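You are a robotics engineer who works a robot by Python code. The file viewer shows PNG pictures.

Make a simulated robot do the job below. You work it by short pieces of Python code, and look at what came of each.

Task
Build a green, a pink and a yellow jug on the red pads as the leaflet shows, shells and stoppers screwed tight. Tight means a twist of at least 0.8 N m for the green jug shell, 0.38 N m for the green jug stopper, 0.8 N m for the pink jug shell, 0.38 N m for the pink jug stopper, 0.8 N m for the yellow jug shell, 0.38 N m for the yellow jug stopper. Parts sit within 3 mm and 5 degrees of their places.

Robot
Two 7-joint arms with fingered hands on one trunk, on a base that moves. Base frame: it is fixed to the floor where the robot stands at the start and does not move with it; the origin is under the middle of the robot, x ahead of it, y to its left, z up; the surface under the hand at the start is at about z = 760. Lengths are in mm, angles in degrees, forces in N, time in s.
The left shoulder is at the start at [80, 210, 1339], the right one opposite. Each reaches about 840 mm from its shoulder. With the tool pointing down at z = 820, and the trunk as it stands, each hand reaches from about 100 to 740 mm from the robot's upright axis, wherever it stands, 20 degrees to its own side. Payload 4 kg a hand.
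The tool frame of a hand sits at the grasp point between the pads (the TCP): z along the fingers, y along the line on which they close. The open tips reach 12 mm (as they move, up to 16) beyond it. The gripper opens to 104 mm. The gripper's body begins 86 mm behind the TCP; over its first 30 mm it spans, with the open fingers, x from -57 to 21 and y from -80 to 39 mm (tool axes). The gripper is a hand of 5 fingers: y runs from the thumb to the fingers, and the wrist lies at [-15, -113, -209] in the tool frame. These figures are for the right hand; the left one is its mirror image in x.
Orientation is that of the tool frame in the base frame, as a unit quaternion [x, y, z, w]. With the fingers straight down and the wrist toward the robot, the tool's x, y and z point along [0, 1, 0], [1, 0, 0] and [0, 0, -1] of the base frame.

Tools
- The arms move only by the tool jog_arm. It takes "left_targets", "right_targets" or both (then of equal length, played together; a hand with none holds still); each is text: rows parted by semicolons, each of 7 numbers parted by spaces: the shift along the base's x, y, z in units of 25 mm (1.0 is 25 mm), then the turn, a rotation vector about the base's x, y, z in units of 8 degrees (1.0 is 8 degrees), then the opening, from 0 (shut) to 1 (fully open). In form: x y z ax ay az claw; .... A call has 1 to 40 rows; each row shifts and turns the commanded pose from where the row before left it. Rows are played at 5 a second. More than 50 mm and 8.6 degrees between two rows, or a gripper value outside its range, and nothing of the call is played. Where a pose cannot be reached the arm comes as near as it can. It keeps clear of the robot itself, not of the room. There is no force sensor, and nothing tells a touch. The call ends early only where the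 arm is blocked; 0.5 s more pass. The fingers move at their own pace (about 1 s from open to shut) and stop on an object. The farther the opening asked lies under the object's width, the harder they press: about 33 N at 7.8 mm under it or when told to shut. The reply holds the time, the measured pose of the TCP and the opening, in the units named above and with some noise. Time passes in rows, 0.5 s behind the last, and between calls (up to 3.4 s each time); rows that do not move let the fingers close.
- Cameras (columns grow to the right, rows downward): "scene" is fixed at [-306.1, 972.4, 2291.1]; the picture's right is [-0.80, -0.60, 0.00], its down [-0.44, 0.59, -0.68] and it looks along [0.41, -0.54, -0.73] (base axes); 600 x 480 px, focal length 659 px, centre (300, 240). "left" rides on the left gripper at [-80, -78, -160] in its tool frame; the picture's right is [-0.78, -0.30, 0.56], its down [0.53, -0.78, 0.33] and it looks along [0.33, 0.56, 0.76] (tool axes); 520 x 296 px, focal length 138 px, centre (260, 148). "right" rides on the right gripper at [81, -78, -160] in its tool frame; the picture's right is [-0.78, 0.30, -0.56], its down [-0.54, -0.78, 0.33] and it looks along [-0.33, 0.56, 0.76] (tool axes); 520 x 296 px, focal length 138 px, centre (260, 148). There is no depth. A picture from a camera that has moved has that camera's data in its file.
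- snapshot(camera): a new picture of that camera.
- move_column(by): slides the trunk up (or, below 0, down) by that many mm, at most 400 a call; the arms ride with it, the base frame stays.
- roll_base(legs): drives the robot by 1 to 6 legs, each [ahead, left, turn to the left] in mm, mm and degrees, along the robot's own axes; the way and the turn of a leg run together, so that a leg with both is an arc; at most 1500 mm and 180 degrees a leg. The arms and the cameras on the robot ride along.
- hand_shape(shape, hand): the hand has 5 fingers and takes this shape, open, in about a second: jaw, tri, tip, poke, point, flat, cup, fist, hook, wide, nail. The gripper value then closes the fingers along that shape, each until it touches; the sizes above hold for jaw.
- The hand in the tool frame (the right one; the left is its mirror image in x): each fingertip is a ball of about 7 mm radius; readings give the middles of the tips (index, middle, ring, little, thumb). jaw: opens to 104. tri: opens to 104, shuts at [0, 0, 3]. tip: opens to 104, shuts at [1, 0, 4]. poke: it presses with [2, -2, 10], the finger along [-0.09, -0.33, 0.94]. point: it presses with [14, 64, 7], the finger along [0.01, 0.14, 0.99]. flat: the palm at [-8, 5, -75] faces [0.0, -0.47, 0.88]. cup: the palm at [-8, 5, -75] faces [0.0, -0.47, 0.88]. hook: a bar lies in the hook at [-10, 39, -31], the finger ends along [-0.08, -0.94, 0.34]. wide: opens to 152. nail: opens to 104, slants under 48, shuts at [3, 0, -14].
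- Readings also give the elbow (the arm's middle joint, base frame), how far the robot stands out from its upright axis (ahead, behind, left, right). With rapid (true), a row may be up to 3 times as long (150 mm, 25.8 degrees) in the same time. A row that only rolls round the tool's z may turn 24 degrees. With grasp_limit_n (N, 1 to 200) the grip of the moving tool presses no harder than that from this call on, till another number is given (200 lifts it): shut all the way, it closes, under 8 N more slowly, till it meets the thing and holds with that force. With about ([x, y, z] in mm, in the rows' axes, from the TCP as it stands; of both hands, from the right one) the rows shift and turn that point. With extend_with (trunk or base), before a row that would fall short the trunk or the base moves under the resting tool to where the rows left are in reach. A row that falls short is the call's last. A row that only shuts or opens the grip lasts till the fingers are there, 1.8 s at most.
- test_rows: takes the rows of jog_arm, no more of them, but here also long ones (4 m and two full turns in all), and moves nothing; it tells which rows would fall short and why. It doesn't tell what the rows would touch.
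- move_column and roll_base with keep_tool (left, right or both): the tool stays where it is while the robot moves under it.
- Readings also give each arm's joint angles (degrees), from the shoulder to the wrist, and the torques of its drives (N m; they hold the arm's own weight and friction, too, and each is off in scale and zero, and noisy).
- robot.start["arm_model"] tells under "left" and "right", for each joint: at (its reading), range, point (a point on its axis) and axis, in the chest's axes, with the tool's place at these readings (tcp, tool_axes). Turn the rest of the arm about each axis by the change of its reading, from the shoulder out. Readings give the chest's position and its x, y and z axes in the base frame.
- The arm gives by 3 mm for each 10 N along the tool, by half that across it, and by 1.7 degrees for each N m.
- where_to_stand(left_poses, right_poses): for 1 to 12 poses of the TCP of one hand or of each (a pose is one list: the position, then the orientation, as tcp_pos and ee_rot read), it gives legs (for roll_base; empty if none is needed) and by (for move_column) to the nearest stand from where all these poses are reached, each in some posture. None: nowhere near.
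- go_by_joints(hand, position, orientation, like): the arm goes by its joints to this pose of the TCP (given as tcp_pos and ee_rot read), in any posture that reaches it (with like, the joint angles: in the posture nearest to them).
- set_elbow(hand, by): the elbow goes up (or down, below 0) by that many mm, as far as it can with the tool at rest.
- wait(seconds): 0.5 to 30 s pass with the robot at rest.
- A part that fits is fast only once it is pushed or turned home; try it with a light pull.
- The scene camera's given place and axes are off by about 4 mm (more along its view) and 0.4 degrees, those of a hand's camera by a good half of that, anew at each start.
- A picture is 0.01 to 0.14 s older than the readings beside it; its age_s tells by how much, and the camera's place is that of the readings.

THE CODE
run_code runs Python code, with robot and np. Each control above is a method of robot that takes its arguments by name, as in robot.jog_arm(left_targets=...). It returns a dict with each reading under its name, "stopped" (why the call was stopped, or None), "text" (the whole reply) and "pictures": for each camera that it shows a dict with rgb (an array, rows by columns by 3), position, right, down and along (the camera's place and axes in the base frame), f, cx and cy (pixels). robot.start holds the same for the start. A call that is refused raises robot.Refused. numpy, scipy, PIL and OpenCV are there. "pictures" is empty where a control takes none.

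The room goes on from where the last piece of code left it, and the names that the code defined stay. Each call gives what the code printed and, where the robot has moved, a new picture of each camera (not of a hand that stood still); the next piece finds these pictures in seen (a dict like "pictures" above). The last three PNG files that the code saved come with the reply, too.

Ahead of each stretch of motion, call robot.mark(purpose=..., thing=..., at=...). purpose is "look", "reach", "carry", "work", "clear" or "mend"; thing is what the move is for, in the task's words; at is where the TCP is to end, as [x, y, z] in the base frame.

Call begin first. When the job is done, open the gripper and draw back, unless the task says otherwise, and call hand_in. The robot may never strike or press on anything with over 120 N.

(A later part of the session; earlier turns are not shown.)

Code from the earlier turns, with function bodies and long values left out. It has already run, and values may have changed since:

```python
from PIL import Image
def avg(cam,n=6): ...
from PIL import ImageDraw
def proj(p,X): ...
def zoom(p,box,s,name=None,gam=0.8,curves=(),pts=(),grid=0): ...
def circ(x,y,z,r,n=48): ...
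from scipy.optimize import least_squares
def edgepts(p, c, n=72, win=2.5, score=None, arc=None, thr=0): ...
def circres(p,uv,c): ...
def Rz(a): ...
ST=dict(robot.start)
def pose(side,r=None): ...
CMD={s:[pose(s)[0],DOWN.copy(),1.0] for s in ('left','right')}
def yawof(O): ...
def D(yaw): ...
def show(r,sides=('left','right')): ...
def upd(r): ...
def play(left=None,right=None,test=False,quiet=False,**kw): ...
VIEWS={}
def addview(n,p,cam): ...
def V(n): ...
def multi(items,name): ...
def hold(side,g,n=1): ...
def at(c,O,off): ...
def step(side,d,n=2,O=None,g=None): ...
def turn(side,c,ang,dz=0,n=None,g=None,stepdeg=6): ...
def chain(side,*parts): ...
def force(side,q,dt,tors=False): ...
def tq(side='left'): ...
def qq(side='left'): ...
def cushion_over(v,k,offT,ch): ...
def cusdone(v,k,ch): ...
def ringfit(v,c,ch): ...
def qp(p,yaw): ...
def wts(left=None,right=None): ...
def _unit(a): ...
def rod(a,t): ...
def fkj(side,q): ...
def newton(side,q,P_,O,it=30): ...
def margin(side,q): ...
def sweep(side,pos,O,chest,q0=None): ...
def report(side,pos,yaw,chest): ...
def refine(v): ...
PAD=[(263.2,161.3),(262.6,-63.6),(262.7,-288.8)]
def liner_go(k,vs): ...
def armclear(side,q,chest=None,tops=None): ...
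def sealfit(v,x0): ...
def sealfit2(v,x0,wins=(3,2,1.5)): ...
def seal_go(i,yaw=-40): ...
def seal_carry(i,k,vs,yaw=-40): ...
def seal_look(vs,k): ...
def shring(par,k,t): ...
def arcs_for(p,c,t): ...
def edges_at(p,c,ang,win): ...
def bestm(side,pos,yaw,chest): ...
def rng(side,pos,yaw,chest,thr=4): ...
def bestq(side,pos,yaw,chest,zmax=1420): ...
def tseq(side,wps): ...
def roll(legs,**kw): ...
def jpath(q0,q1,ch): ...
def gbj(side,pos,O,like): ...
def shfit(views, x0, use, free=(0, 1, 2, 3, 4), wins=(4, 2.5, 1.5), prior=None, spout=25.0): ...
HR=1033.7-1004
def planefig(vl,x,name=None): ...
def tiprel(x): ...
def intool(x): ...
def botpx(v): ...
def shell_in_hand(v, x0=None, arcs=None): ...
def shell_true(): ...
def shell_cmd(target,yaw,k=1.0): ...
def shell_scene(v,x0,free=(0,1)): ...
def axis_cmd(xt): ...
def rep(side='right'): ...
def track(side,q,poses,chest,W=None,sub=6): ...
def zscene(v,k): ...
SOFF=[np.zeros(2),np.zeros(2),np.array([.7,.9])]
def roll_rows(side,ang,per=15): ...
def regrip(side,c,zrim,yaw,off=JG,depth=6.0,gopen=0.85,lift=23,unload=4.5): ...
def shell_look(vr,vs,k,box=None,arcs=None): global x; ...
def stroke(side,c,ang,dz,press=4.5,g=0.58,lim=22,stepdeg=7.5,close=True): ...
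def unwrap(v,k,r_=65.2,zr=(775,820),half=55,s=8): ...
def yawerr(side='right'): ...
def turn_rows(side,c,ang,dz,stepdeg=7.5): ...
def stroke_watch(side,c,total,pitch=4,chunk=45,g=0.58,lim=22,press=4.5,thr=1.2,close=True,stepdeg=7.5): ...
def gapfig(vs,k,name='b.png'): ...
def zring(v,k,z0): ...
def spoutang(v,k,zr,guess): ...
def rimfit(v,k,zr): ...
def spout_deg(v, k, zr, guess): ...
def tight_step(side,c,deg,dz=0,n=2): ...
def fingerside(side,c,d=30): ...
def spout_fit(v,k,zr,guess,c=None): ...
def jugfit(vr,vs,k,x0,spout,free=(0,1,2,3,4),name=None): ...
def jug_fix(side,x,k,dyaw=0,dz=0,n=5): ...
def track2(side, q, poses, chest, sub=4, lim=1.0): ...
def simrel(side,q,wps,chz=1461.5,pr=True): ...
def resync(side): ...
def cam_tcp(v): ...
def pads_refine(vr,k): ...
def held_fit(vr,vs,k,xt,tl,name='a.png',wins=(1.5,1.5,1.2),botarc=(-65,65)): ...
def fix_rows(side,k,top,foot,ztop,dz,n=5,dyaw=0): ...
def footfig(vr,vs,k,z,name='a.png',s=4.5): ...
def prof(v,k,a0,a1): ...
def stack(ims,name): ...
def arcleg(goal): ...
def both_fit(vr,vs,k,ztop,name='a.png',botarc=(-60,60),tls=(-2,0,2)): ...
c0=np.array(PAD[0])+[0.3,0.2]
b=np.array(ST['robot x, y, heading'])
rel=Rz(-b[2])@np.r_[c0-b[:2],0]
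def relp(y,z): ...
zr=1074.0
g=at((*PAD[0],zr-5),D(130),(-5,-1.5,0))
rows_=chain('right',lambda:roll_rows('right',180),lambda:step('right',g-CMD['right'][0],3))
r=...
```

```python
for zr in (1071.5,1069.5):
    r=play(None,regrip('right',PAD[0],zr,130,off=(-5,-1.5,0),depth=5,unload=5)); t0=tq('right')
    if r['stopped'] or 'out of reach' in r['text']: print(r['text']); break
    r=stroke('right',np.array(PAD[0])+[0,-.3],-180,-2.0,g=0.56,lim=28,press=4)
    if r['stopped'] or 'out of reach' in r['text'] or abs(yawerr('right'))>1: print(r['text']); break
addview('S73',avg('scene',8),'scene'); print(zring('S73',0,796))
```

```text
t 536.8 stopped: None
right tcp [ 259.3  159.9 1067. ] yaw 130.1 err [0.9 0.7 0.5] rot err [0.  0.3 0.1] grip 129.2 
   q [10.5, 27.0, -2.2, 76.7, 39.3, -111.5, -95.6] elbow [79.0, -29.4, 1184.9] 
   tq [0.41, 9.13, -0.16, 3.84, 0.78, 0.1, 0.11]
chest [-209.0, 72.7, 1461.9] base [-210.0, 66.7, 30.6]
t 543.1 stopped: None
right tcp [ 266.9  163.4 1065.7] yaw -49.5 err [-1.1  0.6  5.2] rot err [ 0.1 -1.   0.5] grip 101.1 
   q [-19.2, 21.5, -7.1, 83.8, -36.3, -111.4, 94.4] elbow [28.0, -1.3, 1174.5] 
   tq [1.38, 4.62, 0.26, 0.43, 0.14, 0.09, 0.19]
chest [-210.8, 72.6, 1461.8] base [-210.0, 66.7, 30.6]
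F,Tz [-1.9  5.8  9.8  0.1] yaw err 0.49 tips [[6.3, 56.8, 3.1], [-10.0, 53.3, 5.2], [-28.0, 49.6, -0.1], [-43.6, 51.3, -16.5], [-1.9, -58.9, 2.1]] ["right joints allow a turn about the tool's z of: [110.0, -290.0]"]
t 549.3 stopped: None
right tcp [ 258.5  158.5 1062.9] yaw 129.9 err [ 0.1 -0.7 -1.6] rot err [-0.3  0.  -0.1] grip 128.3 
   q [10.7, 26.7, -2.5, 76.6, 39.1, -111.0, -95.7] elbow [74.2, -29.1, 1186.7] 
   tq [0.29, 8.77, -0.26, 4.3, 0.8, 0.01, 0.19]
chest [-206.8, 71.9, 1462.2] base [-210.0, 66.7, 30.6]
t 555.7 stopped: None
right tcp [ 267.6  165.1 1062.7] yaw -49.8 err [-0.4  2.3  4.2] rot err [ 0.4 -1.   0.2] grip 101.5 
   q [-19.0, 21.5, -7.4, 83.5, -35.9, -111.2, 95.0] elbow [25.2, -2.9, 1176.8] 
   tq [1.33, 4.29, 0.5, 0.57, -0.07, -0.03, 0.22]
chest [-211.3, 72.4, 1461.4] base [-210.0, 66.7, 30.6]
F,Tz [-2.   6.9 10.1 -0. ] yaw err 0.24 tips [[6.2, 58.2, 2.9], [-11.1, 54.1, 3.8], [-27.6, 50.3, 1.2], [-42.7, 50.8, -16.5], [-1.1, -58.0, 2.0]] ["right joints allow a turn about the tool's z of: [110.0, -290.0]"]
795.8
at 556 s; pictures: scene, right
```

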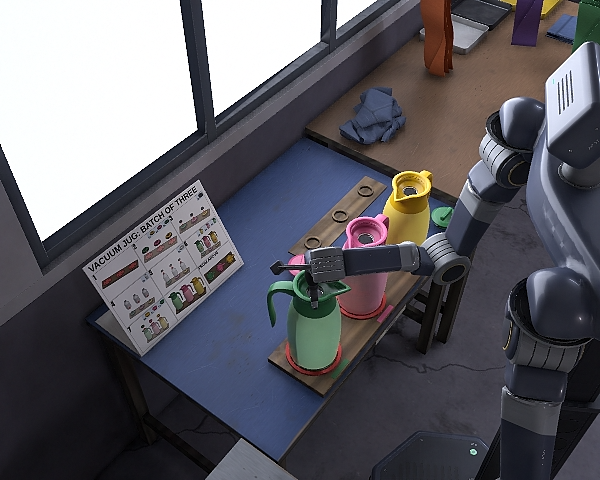

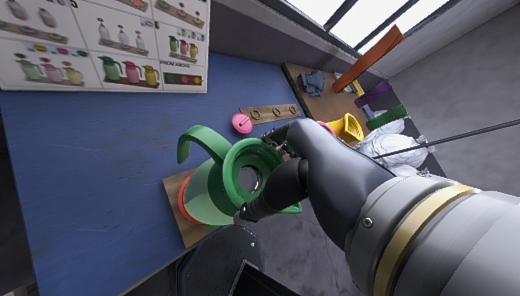

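```python
for zr in (1067.5,1065.5):
    r=play(None,regrip('right',PAD[0],zr,130,off=(-5,-1.5,0),depth=5,unload=5)); t0=tq('right')
    if r['stopped'] or 'out of reach' in r['text']: print(r['text']); break
    r=stroke('right',np.array(PAD[0])+[0,-.3],-180,-2.0,g=0.56,lim=28,press=4)
    if r['stopped'] or 'out of reach' in r['text'] or abs(yawerr('right'))>1: print(r['text']); break
addview('S74',avg('scene',8),'scene'); print(zring('S74',0,792))
addview('R75',avg('right',6),'right')
multi([spout_fit('R75',0,1059,207),spout_fit('S74',0,1059,207,np.array(PAD[0])+SOFF[0])],'a.png')
```

```text
t 561.1 stopped: None
right tcp [ 260.4  158.1 1061. ] yaw 130.1 err [ 2.  -1.1 -1.5] rot err [-0.4  0.4  0.1] grip 123.1 
   q [12.3, 27.1, -4.9, 75.7, 40.2, -110.5, -95.3] elbow [79.7, -33.8, 1184.3] 
   tq [-0.07, 8.87, -0.43, 4.14, 0.8, 0.11, 0.21]
chest [-208.2, 71.1, 1461.6] base [-210.0, 66.7, 30.6]
t 567.7 stopped: None
right tcp [ 267.6  164.5 1059.3] yaw -49.9 err [-0.4  1.7  2.8] rot err [ 0.2 -0.3  0.1] grip 99.0 
   q [-17.3, 21.6, -9.3, 83.1, -34.6, -111.5, 95.4] elbow [30.5, -3.5, 1175.9] 
   tq [1.04, 5.2, 0.27, 1.2, -0.65, 0.2, 0.3]
chest [-212.1, 71.5, 1461.5] base [-210.0, 66.7, 30.6]
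F,Tz [-2.6  7.7  7.4 -0. ] yaw err 0.13 tips [[5.4, 53.7, 3.9], [-11.5, 52.2, 4.0], [-26.6, 49.5, -0.1], [-42.9, 50.2, -16.3], [-1.7, -60.2, 0.8]] ["right joints allow a turn about the tool's z of: [110.0, -290.0]"]
t 573.0 stopped: None
right tcp [ 258.7  159.4 1059.3] yaw 130.1 err [ 0.3  0.2 -1.2] rot err [-0.1  0.6  0.1] grip 129.4 
   q [13.5, 26.9, -6.6, 75.5, 41.2, -109.8, -95.3] elbow [79.8, -36.4, 1184.4] 
   tq [0.4, 8.46, -0.19, 4.32, 0.78, 0.06, 0.15]
chest [-208.1, 71.6, 1461.8] base [-210.0, 66.7, 30.6]
t 579.6 stopped: None
right tcp [ 268.1  163.9 1058.3] yaw -49.6 err [0.1 1.1 3.8] rot err [-0.1 -1.   0.4] grip 100.4 
   q [-16.1, 21.5, -11.4, 82.7, -34.5, -111.2, 96.1] elbow [30.6, -5.3, 1173.8] 
   tq [0.91, 4.2, 0.48, 0.59, 0.31, 0.11, 0.22]
chest [-211.3, 72.0, 1462.4] base [-210.0, 66.7, 30.6]
F,Tz [-2.1  5.3 10.6  0. ] yaw err 0.39 tips [[4.8, 55.6, 3.9], [-12.5, 51.5, 4.1], [-27.6, 49.2, 1.5], [-43.2, 49.1, -14.1], [-1.0, -59.3, 1.2]] ["right joints allow a turn about the tool's z of: [10.0, -290.0]"]
790.0
at 580 s; pictures: scene, right, a.png
```

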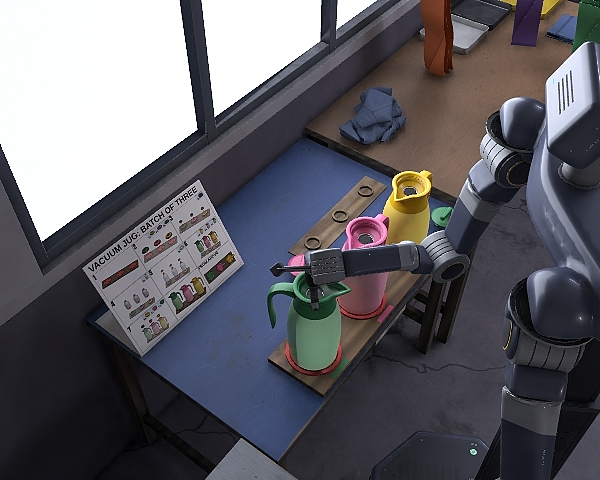

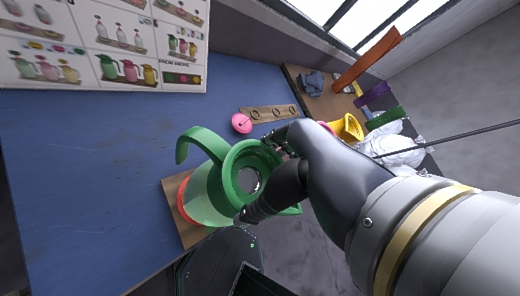

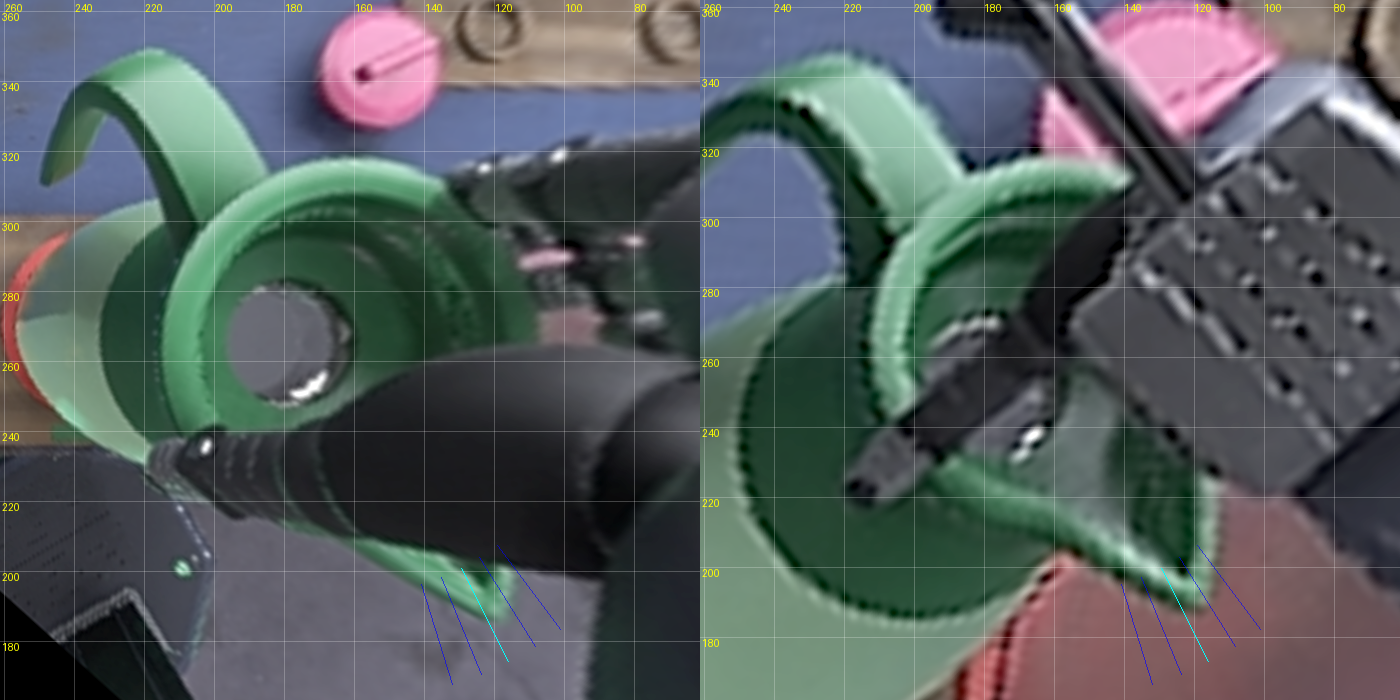

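```python
r=play(None,regrip('right',PAD[0],1063.4,130,off=(-7,-1.5,0),depth=4.5,unload=4)); t0=tq('right')
c0=np.array(PAD[0])+[0,-.2]
d=stroke_watch('right',c0,75,chunk=75,g=0.5,lim=40,press=8,thr=0.9); print(ST['right_fingertips'])
if yawerr('right')<0.9:
    d+=stroke_watch('right',c0,75,chunk=15,g=0.5,lim=40,thr=1.1,close=False)
print(d); rep('right')
addview('S75',avg('scene',8),'scene'); print(zring('S75',0,790))
addview('R76',avg('right',6),'right')
multi([spout_fit('R76',0,1058,90),spout_fit('S75',0,1058,90,np.array(PAD[0])+SOFF[0])],'a.png')
```

```text
t 585.4 stopped: None
right tcp [ 255.7  157.4 1056. ] yaw 129.9 err [-1.2 -0.5 -2.9] rot err [-0.3  0.2 -0.1] grip 128.7 
   q [14.4, 26.1, -7.9, 76.3, 41.3, -109.2, -95.0] elbow [77.0, -42.1, 1183.8] 
   tq [0.07, 8.6, 0.0, 4.15, 0.84, -0.03, 0.19]
chest [-209.1, 71.2, 1460.9] base [-210.0, 66.7, 30.6]
75 yaw 55.2 err 0.20 pos err [-1.1  0.1  3.4] z 1053.5 tq [0.8, 3.28, -0.36, 1.06, -0.47, 0.93, 0.11] F [-7.4  0.5 12.8  0.1] grip 96.9
[[5.6, 52.8, 3.3], [-10.4, 52.5, 3.4], [-28.0, 48.5, 1.1], [-41.9, 43.6, -12.7], [0.4, -60.7, 0.8]]
15 yaw 40.5 err 0.46 pos err [-1.3 -0.3  4. ] z 1053.9 tq [1.24, 3.01, 0.3, 2.13, -0.9, 1.07, 0.06] F [-6.8  3.2  9.4  0. ] grip 96.8
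30 yaw 26.6 err 1.56 pos err [-4.3  2.8  2.9] z 1052.6 tq [2.74, 3.14, 1.48, 1.9, -1.15, 0.92, 0.53] F [-7.7  4.7  9.5  0.6] grip 96.7
105
F,Tz [-7.7  4.7  9.5  0.6] yaw err 1.56 tips [[6.7, 50.6, 3.3], [-10.4, 52.5, 3.4], [-26.6, 49.4, 0.7], [-42.3, 44.3, -13.0], [-6.1, -60.1, 0.7]] ["right joints allow a turn about the tool's z of: [180.0, -220.0]"]
789.4
at 590 s; pictures: scene, right, a.png
```

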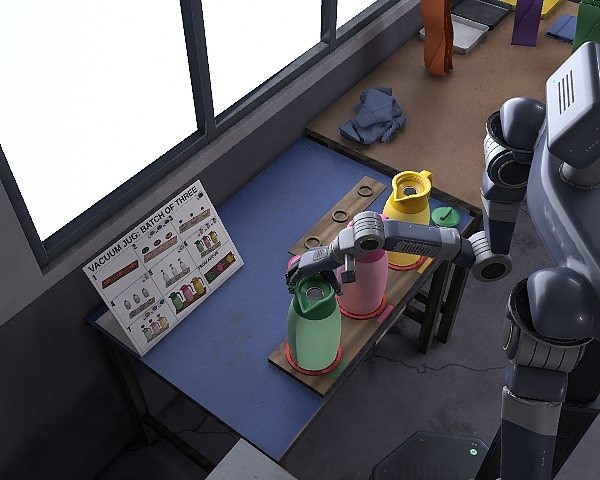

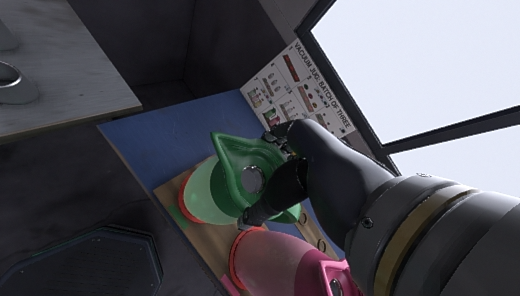

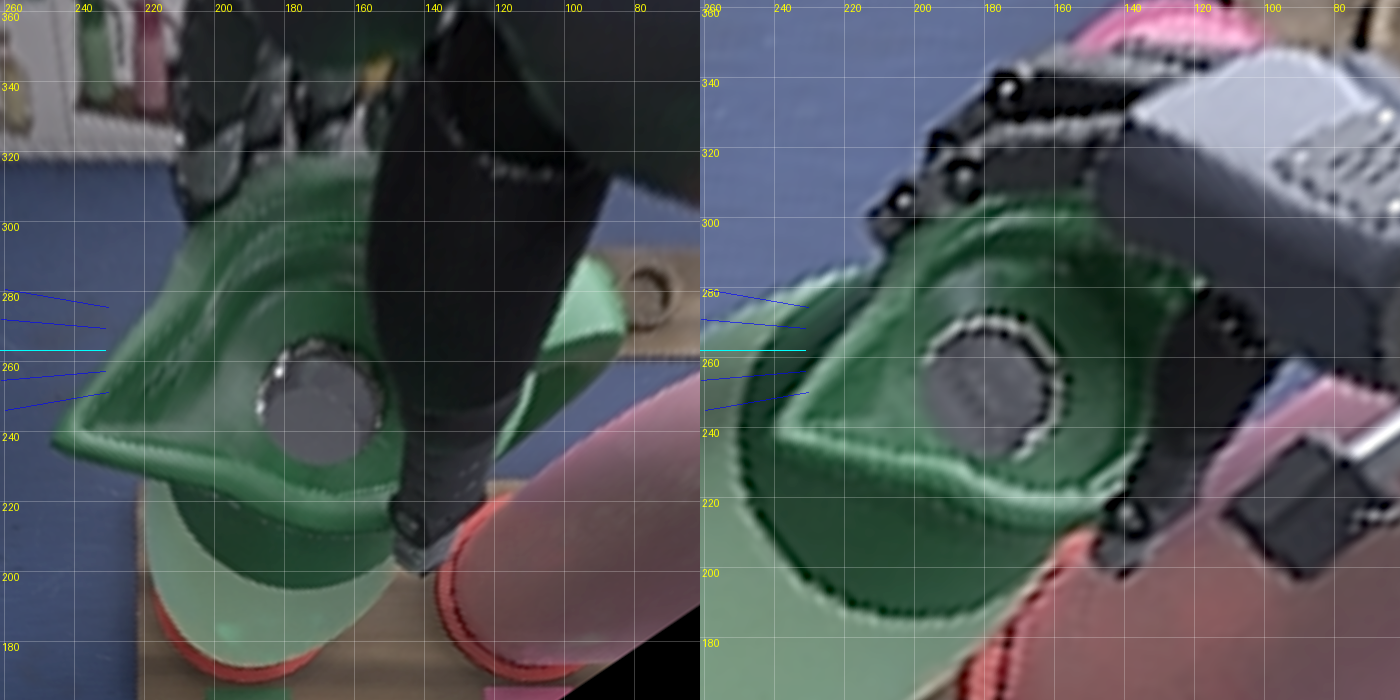

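```python
r=play(None,step('right',(2,-1.3,-7),2),quiet=True)
c0b=c0+[2,-1.3]
for i in range(3):
    tight_step('right',c0b,6,dz=0)
    if force('right',qq('right'),tq('right')-t0,True)[0][3]>1.2: break
addview('S76',avg('scene',8),'scene'); print(zring('S76',0,790))
addview('R77',avg('right',6),'right')
multi([spout_fit('R77',0,1058,90),spout_fit('S76',0,1058,90,np.array(PAD[0])+SOFF[0])],'a.png')
```

```text
yaw 20.9 err 1.94 pos err [-3.3  5.   9. ] z 1051.7 tq [3.86, 0.34, 2.58, -2.73, -1.56, -0.39, 0.46] F [-9.5  7.6 21.   0.6] grip 95.7 [[7.6, 49.8, 3.1], [-8.7, 52.2, 3.9], [-28.2, 49.9, 0.3], [-42.3, 44.6, -13.3], [-10.1, -60.7, 0.0]] None
yaw 15.4 err 2.37 pos err [-4.7  4.7  9. ] z 1051.7 tq [4.57, -0.43, 3.25, -2.16, -1.68, -0.62, 0.67] F [-8.2  8.8 19.4  0.9] grip 95.7 [[8.5, 48.9, 3.9], [-8.7, 52.2, 3.9], [-28.2, 49.9, 0.3], [-42.0, 44.4, -14.5], [-12.9, -60.1, -1.0]] None
yaw 10.0 err 2.98 pos err [-4.4  7.4  8.3] z 1051.0 tq [4.33, -0.27, 3.32, -2.68, -1.91, -1.24, 0.81] F [-6.9  9.9 19.5  1.1] grip 95.5 [[9.9, 47.6, 4.3], [-8.3, 51.5, 2.9], [-28.2, 49.9, 0.3], [-42.0, 46.4, -13.4], [-17.4, -60.9, -0.7]] None
790.4
at 593 s; pictures: scene, right, a.png
```

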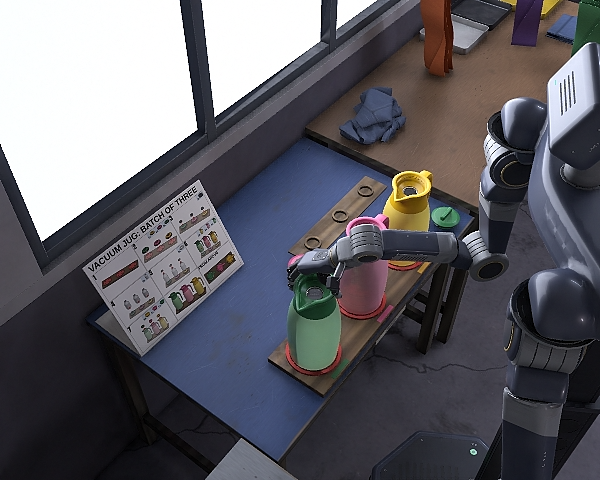

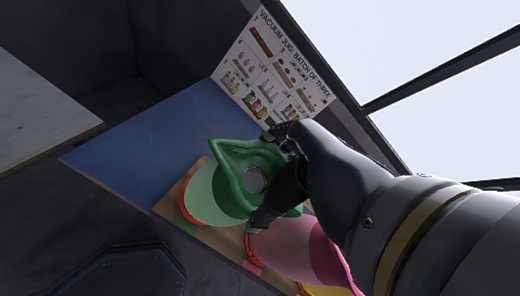

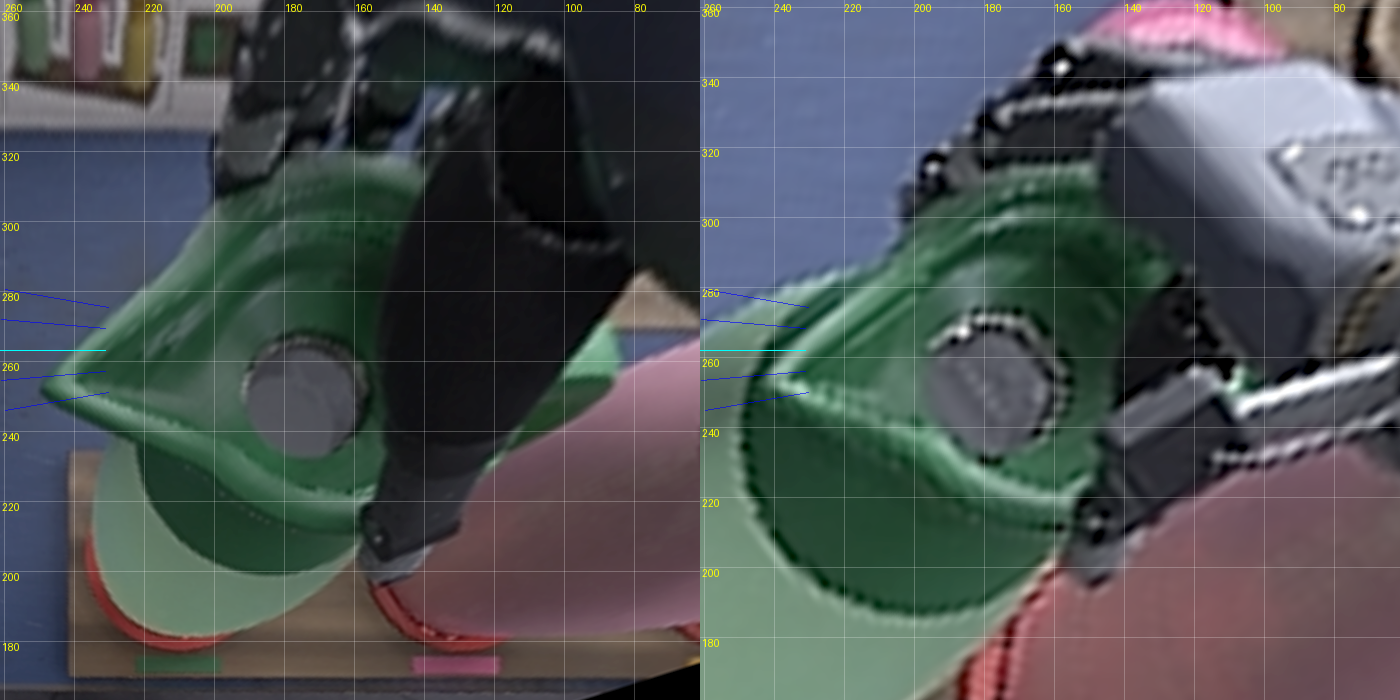

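```python
p,R,g=CMD['right']
rows_=[[a+np.array([-1,3,0])*(i+1)/3,b_,c_] for i,(a,b_,c_) in enumerate(turn('right',c0b,-7,n=3))]
r=play(None,rows_,quiet=True); c0b=c0b+[-1,3]
P_,O_=pose('right'); print('yaw %.1f err %.2f'%(yawof(O_),yawerr('right')),np.round(P_-CMD['right'][0],1),ST['right_joint torques']); rep('right')
addview('S77',avg('scene',8),'scene'); print(zring('S77',0,790))
addview('R78',avg('right',6),'right')
multi([spout_fit('R78',0,1058,90),spout_fit('S77',0,1058,90,np.array(PAD[0])+SOFF[0])],'a.png')
x=jugfit('R78','S77',0,np.r_[PAD[0],1062-HR,0,0],92,name='b.png')
```

```text
yaw 3.2 err 3.16 [-2.6  4.6  8.9] [3.99, 0.01, 2.84, -2.07, -1.0, -1.47, 1.01]
F,Tz [-4.9  7.9 17.7  1.3] yaw err 3.16 tips [[10.0, 47.2, 4.0], [-8.3, 51.5, 2.9], [-26.8, 51.2, -0.1], [-42.0, 46.4, -13.4], [-21.4, -59.6, -3.1]] ["right joints allow a turn about the tool's z of: [160.0, -240.0]"]
790.6
R78 S77 top [  -1.7    3.5 1066.5] foot [ -0.1   2.3 794.2] tilt [-0.3 -0.3] (85, 0.56)
at 594 s; pictures: scene, right, a.png, b.png
```

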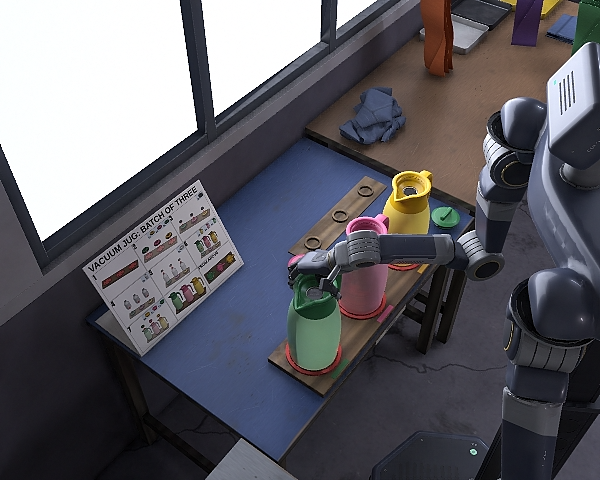

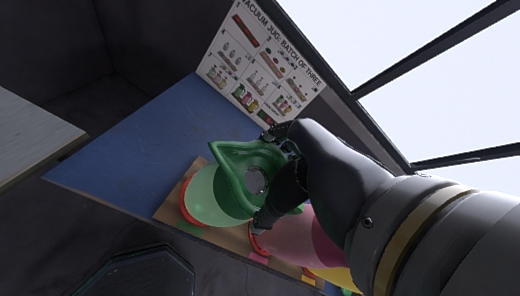

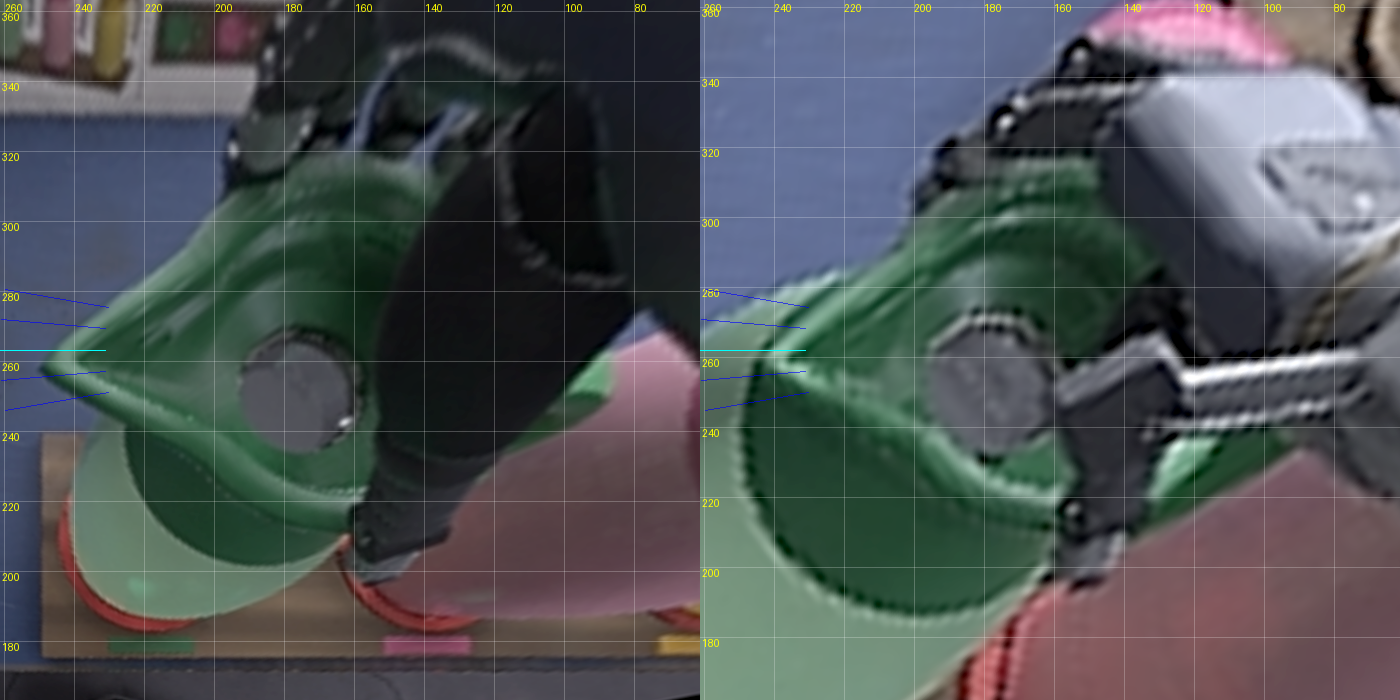

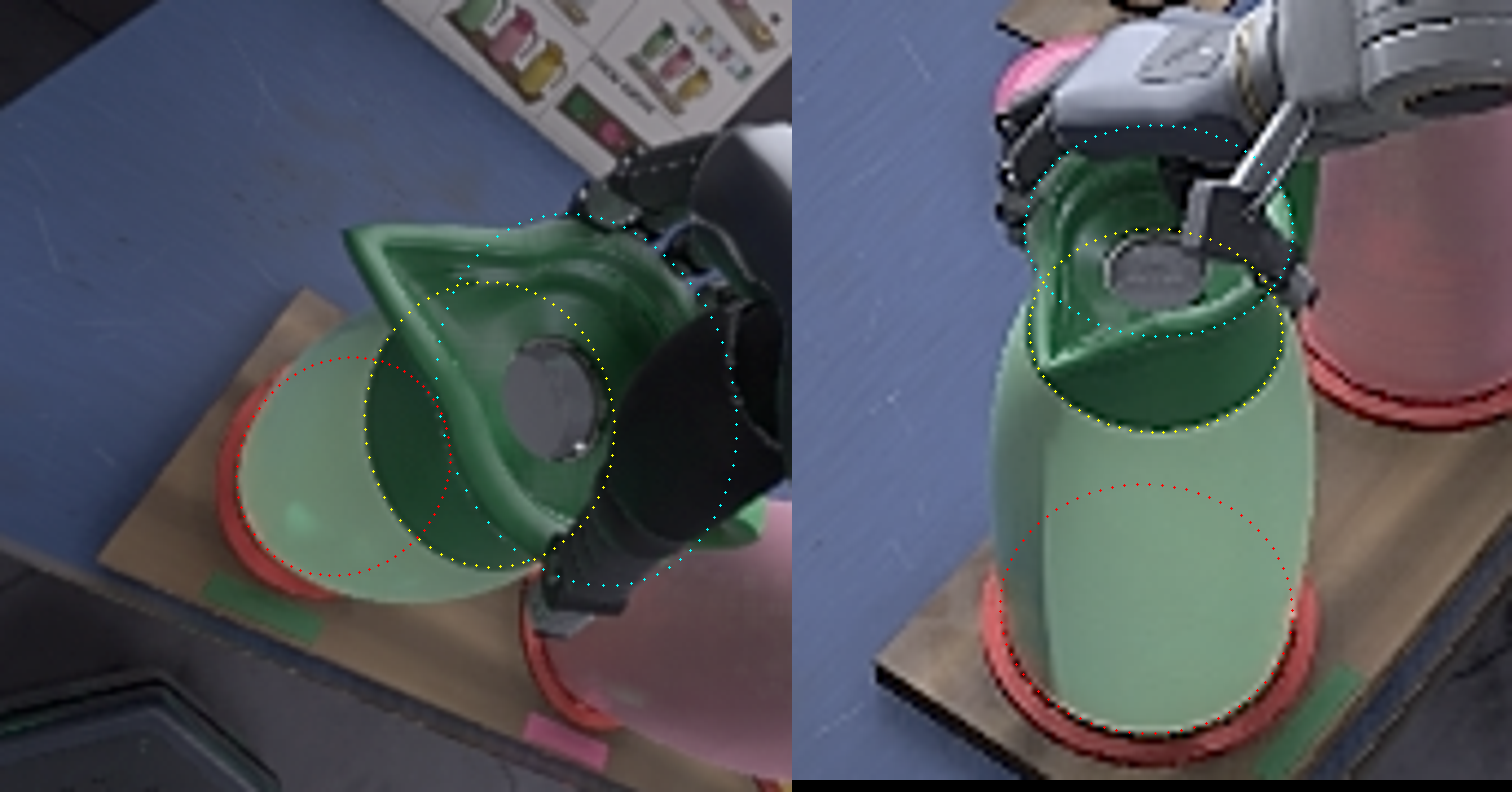

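```python
rows_=[[a+np.array([-1,-1.7,0])*(i+1)/4,b_,c_] for i,(a,b_,c_) in enumerate(turn('right',c0b,19,n=4))]
r=play(None,rows_,quiet=True)
P_,O_=pose('right'); print('yaw %.1f err %.2f'%(yawof(O_),yawerr('right')),np.round(P_-CMD['right'][0],1),ST['right_joint torques'],qq('right')); rep('right')
addview('S78',avg('scene',8),'scene'); print(zring('S78',0,790))
addview('R79',avg('right',6),'right')
multi([spout_fit('R79',0,1058,90),spout_fit('S78',0,1058,90,np.array(PAD[0])+SOFF[0])],'a.png')
```

```text
yaw 18.1 err -0.93 [1.  0.2 8.8] [0.13, -0.6, -0.98, -2.45, -0.15, -0.33, -0.41] [ -1.3   1.7 -11.8 103.9 -14.9 -72.2  26.2]
F,Tz [-6.2  2.8 19.6 -0.6] yaw err -0.93 tips [[4.1, 48.7, 3.4], [-12.6, 49.5, 4.5], [-29.3, 46.4, 0.5], [-41.7, 46.0, -13.1], [2.3, -62.6, 1.0]] ["right joints allow a turn about the tool's z of: [180.0, -220.0]"]
788.6
at 596 s; pictures: scene, right, a.png
```

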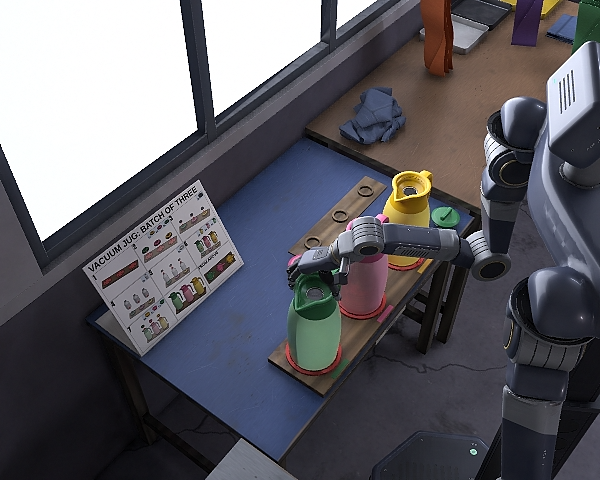

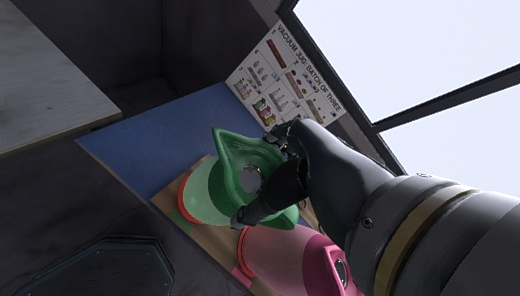

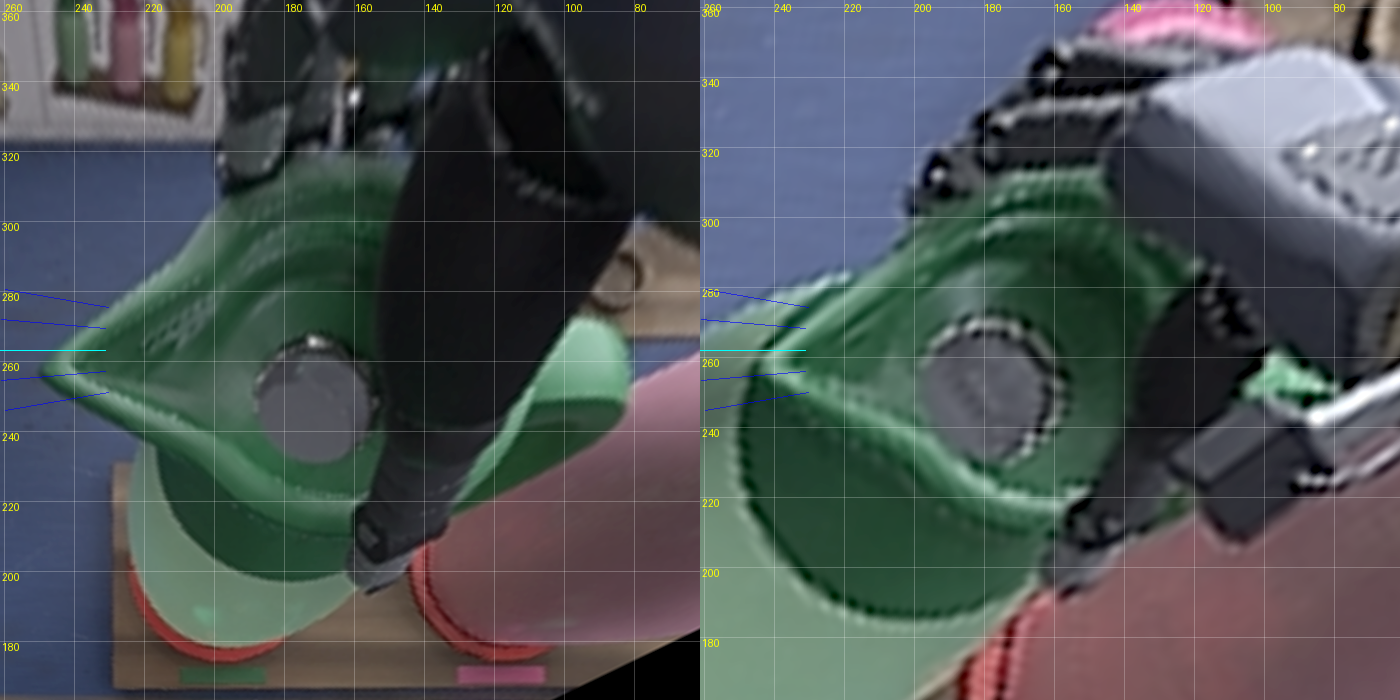

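```python
def crop3(v,c,rad=75,size=380,gam=.8,curves=()):
    p=V(v); u=proj(p,np.array(c,float)); d=np.array(c,float)-p['position']; zc=d@p['along']
    if zc<30: return None
    h=max(10,int(rad*p['f']/zc*1.15)); H,W=p['rgb'].shape[:2]
    if not(0<=u[0]<W and 0<=u[1]<H): return None
    im=zoom(p,(int(u[0]-h),int(u[1]-h),int(u[0]+h),int(u[1]+h)),size/(2*h),gam=gam,curves=curves)
    ImageDraw.Draw(im).text((3,3),v+' %d'%np.linalg.norm(d),fill=(255,255,0)); return im
def sheet(ims,name,n=4):
    ims=[i for i in ims if i is not None]; w=max(i.size[0] for i in ims); h=max(i.size[1] for i in ims)
    S=Image.new('RGB',(w*n,h*((len(ims)+n-1)//n)))
    for k,i in enumerate(ims): S.paste(i,((k%n)*w,(k//n)*h))
    S.save(name)
def bestviews(c,n=16):
    out=[]
    for v in VIEWS:
        if v[0]=='S': continue
        p=V(v); d=np.array(c,float)-p['position']; zc=d@p['along']
        if zc<30: continue
        u=proj(p,np.array(c,float))
        if not(12<u[0]<508 and 12<u[1]<284): continue
        if (v[0]=='R' and u[0]>240 and u[1]>110 and u[1]<(250 if u[0]<340 else 400)) or (v[0]=='L' and u[0]<280 and u[1]>110 and u[1]<(250 if u[0]>180 else 400)): continue
        out.append((zc,v))
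    return [v for _,v in sorted(out)[:n]]
STP=[np.array([235.,-480]),np.array([460.,-55]),np.array([365.,-490])]
for k,nm in ((1,'a.png'),(2,'b.png'),(0,'c.png')):
    vs=bestviews((*STP[k],790),12); print(k,vs)
    sheet([crop3(v,(*STP[k],785)) for v in vs],nm)
```

```text
1 ['L56', 'L52', 'L19', 'L18', 'L32', 'L27', 'L31', 'L26', 'R13', 'R9', 'L40', 'L17']
2 ['R13', 'R12', 'L16', 'L15', 'L24', 'L23', 'L25', 'L22', 'L21', 'R38', 'L20', 'R39a']
0 ['L16', 'R38a', 'L24', 'L15', 'R37a', 'L23', 'L25', 'R36a', 'L22', 'L21', 'R32', 'L20']
at 596 s; pictures: a.png, b.png, c.png
```

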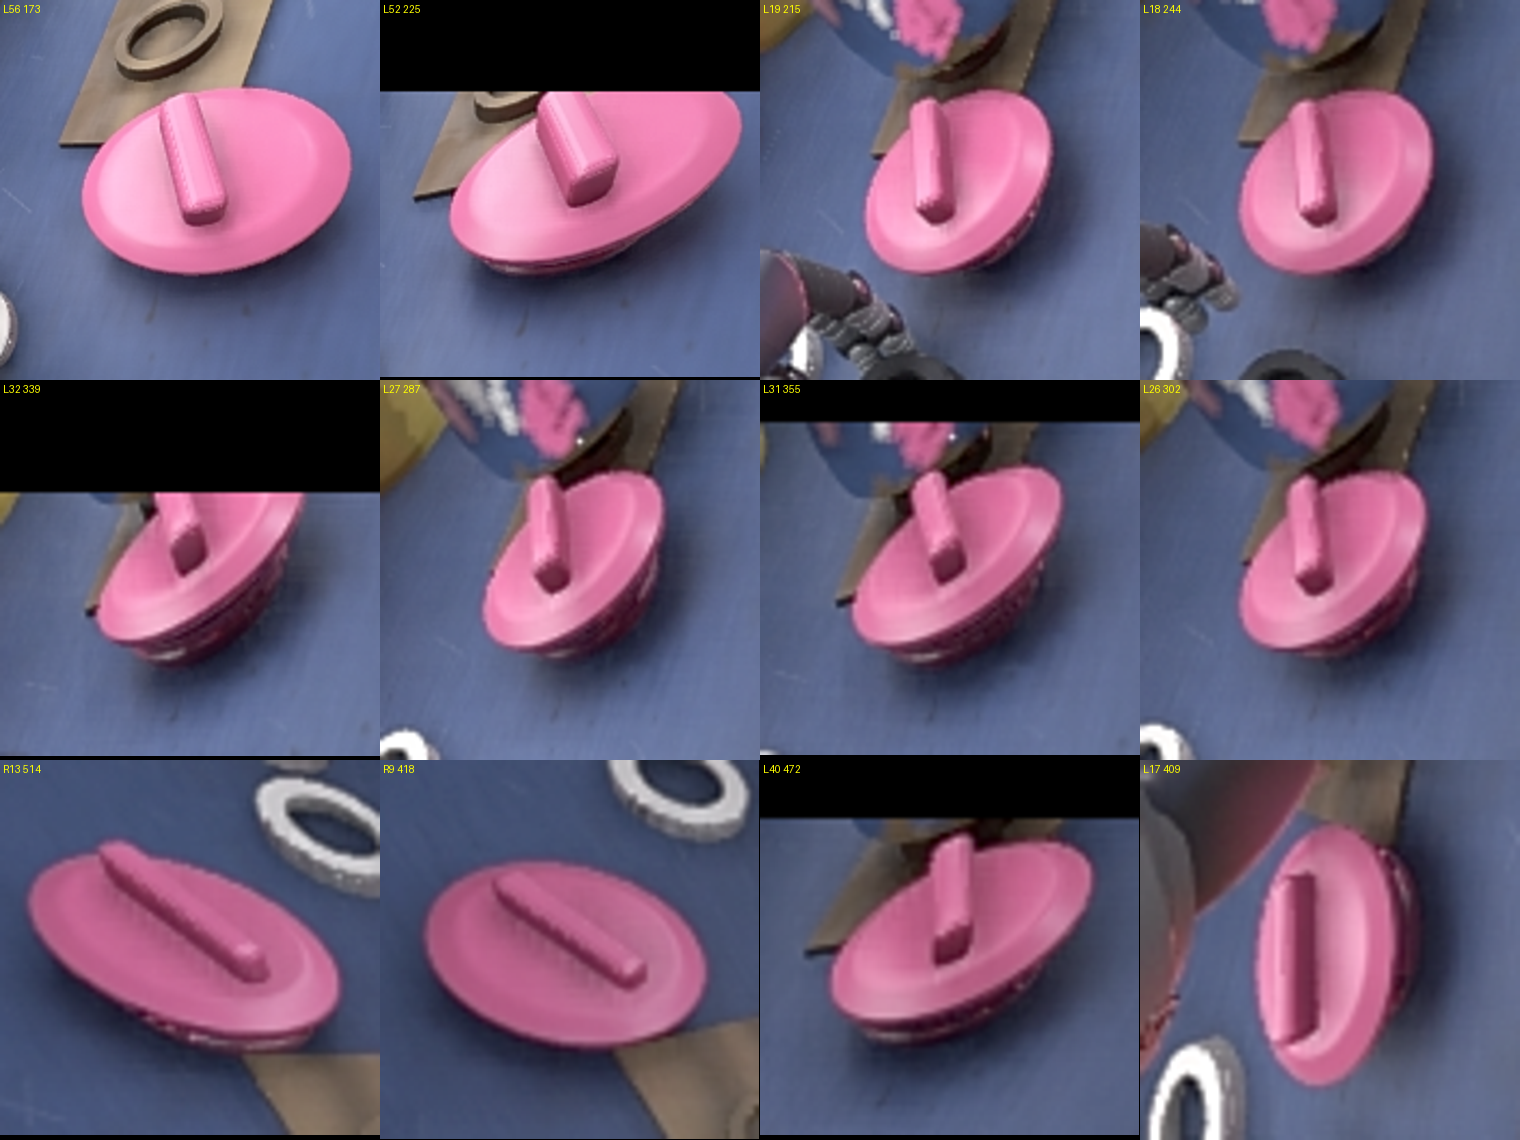

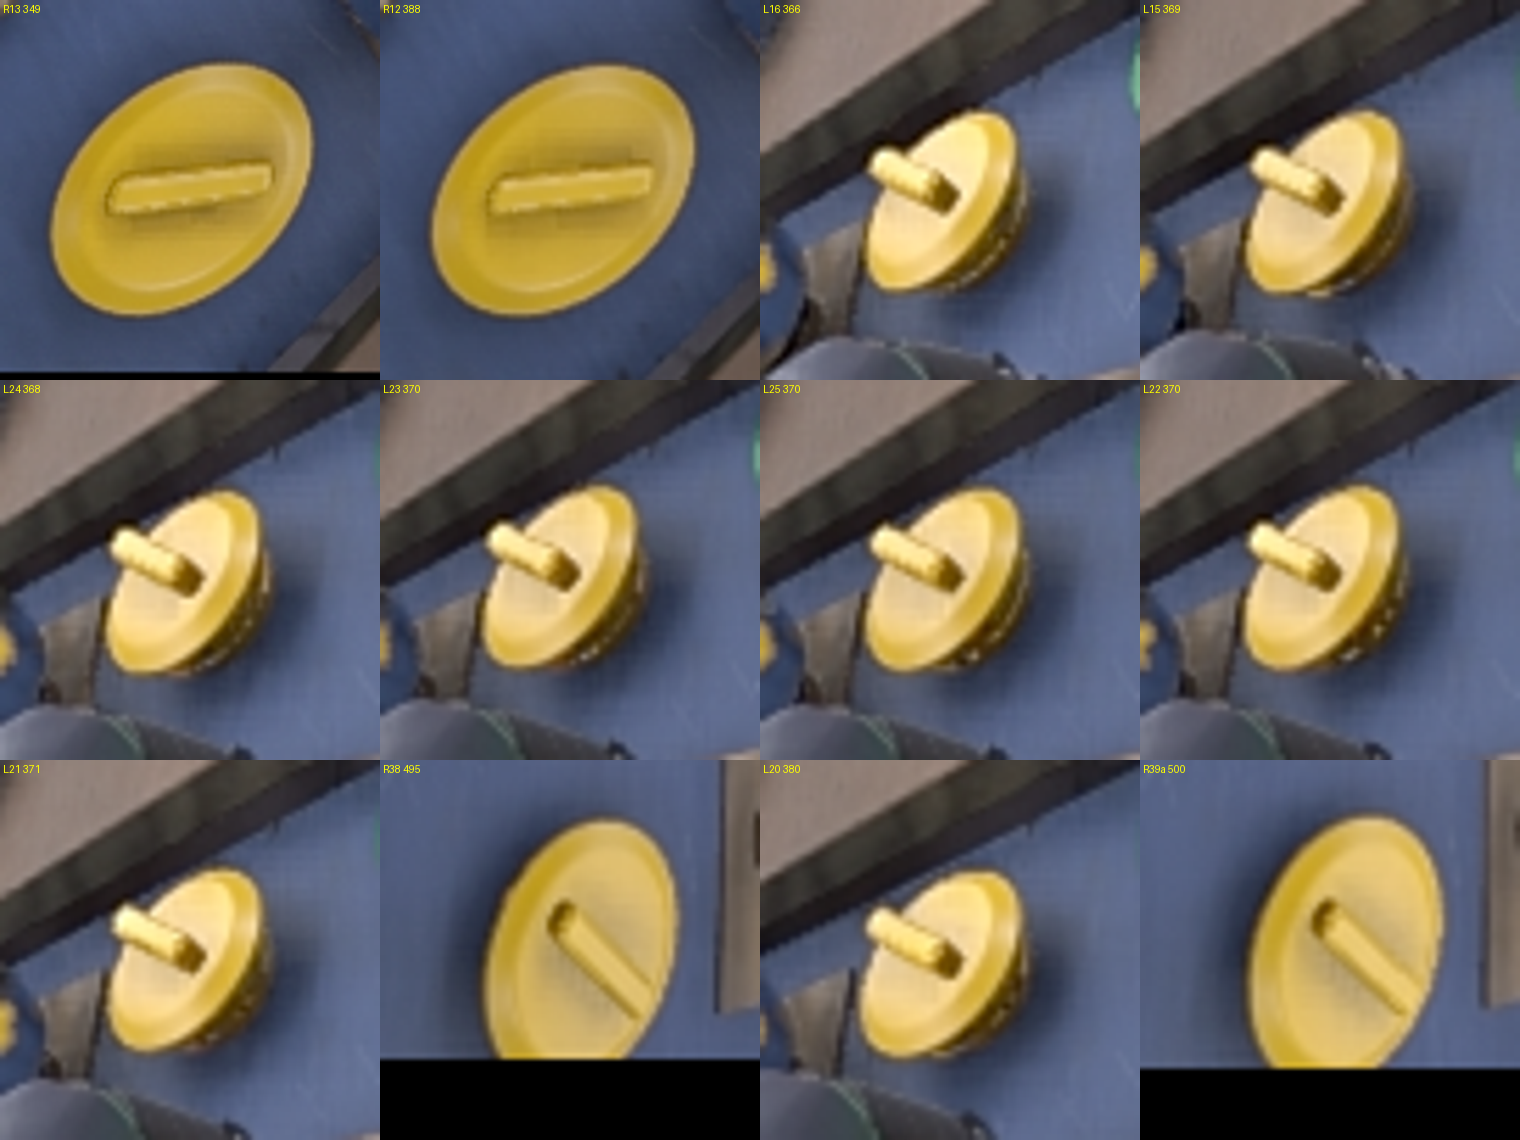

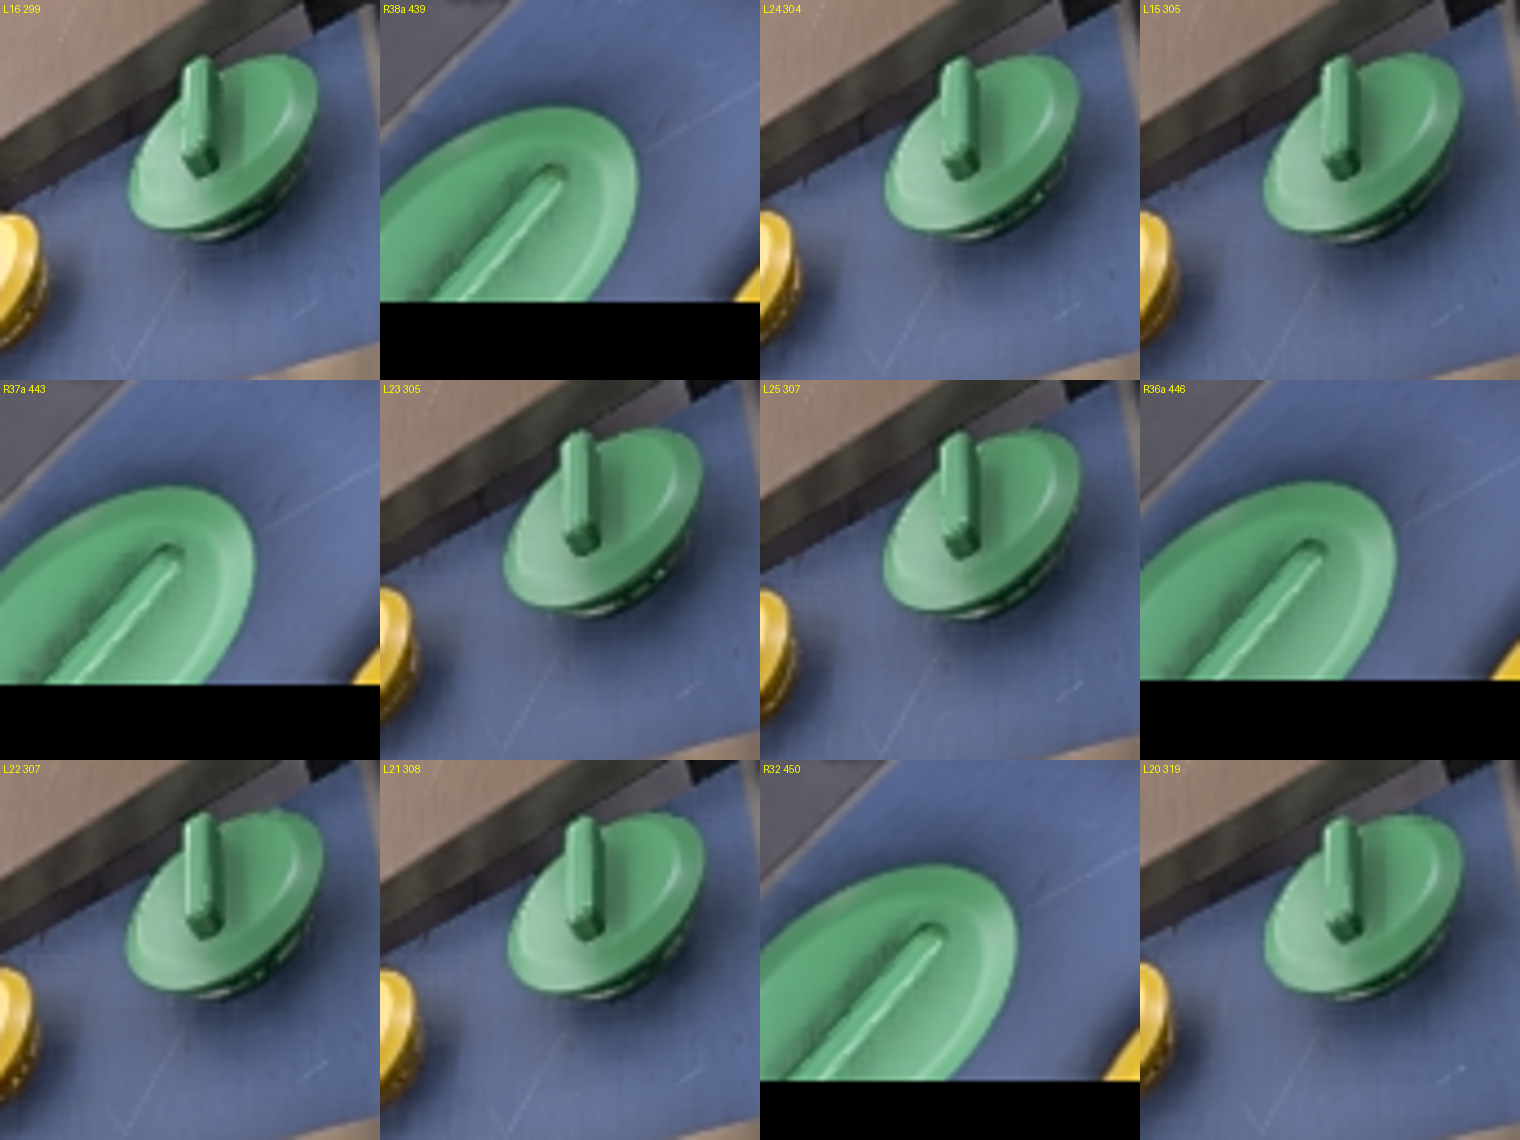

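```python
def mcirc(vs,c,free=(0,1,2,3),wins=(4,2.5,1.5),arcs=None):
    c=np.array(c,float); free=list(free)
    for w in wins:
        E=[]
        for v in vs:
            p=V(v) if isinstance(v,str) else v
            e=edgepts(p,c,n=60,win=w,arc=(0,360),thr=6)
            if len(e): E.append((p,e,p['f']/np.linalg.norm(p['position']-c[:3])))
        def fun(y):
            cc=c.copy(); cc[free]=y
            r=np.concatenate([circres(p,e,cc)*k/0.4 for p,e,k in E]); return np.sign(r)*np.sqrt(2*np.log1p(r*r/2))
        r=least_squares(fun,c[free]); c[free]=r.x
    return c,(len(r.fun),round(float(np.sqrt(np.mean(r.fun**2))),2))
SV={1:['L56','L19','L18','R9','R13','L17','R66','R69'],2:['R13','R12','L16','L24','R66','R69','R38'],0:['L16','L24','L20','R38a','R32','R12','R13','R39a']}
DISC={}
for k,c0_ in ((1,(458,-58)),(2,(366,-490)),(0,(238,-478))):
    c,info=mcirc(SV[k],(*c0_,790,45.6),wins=(6,4,2.5,1.5)); DISC[k]=c; print(k,c,info)
sheet([crop3(v,DISC[k][:3],curves=[circ(*DISC[k])]) for k in (1,2,0) for v in SV[k][:4]],'a.png')
sheet([crop3(v,DISC[k][:3],curves=[circ(*DISC[k])]) for k in (1,2,0) for v in SV[k][4:]],'b.png')
```

```text
1 [461.6 -58.5 790.   45.5] (476, 0.68)
2 [ 369.3 -486.1  789.5   45.9] (395, 0.66)
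0 [ 222.2 -474.1  805.2   36.4] (175, 1.34)
at 596 s; pictures: a.png, b.png
```

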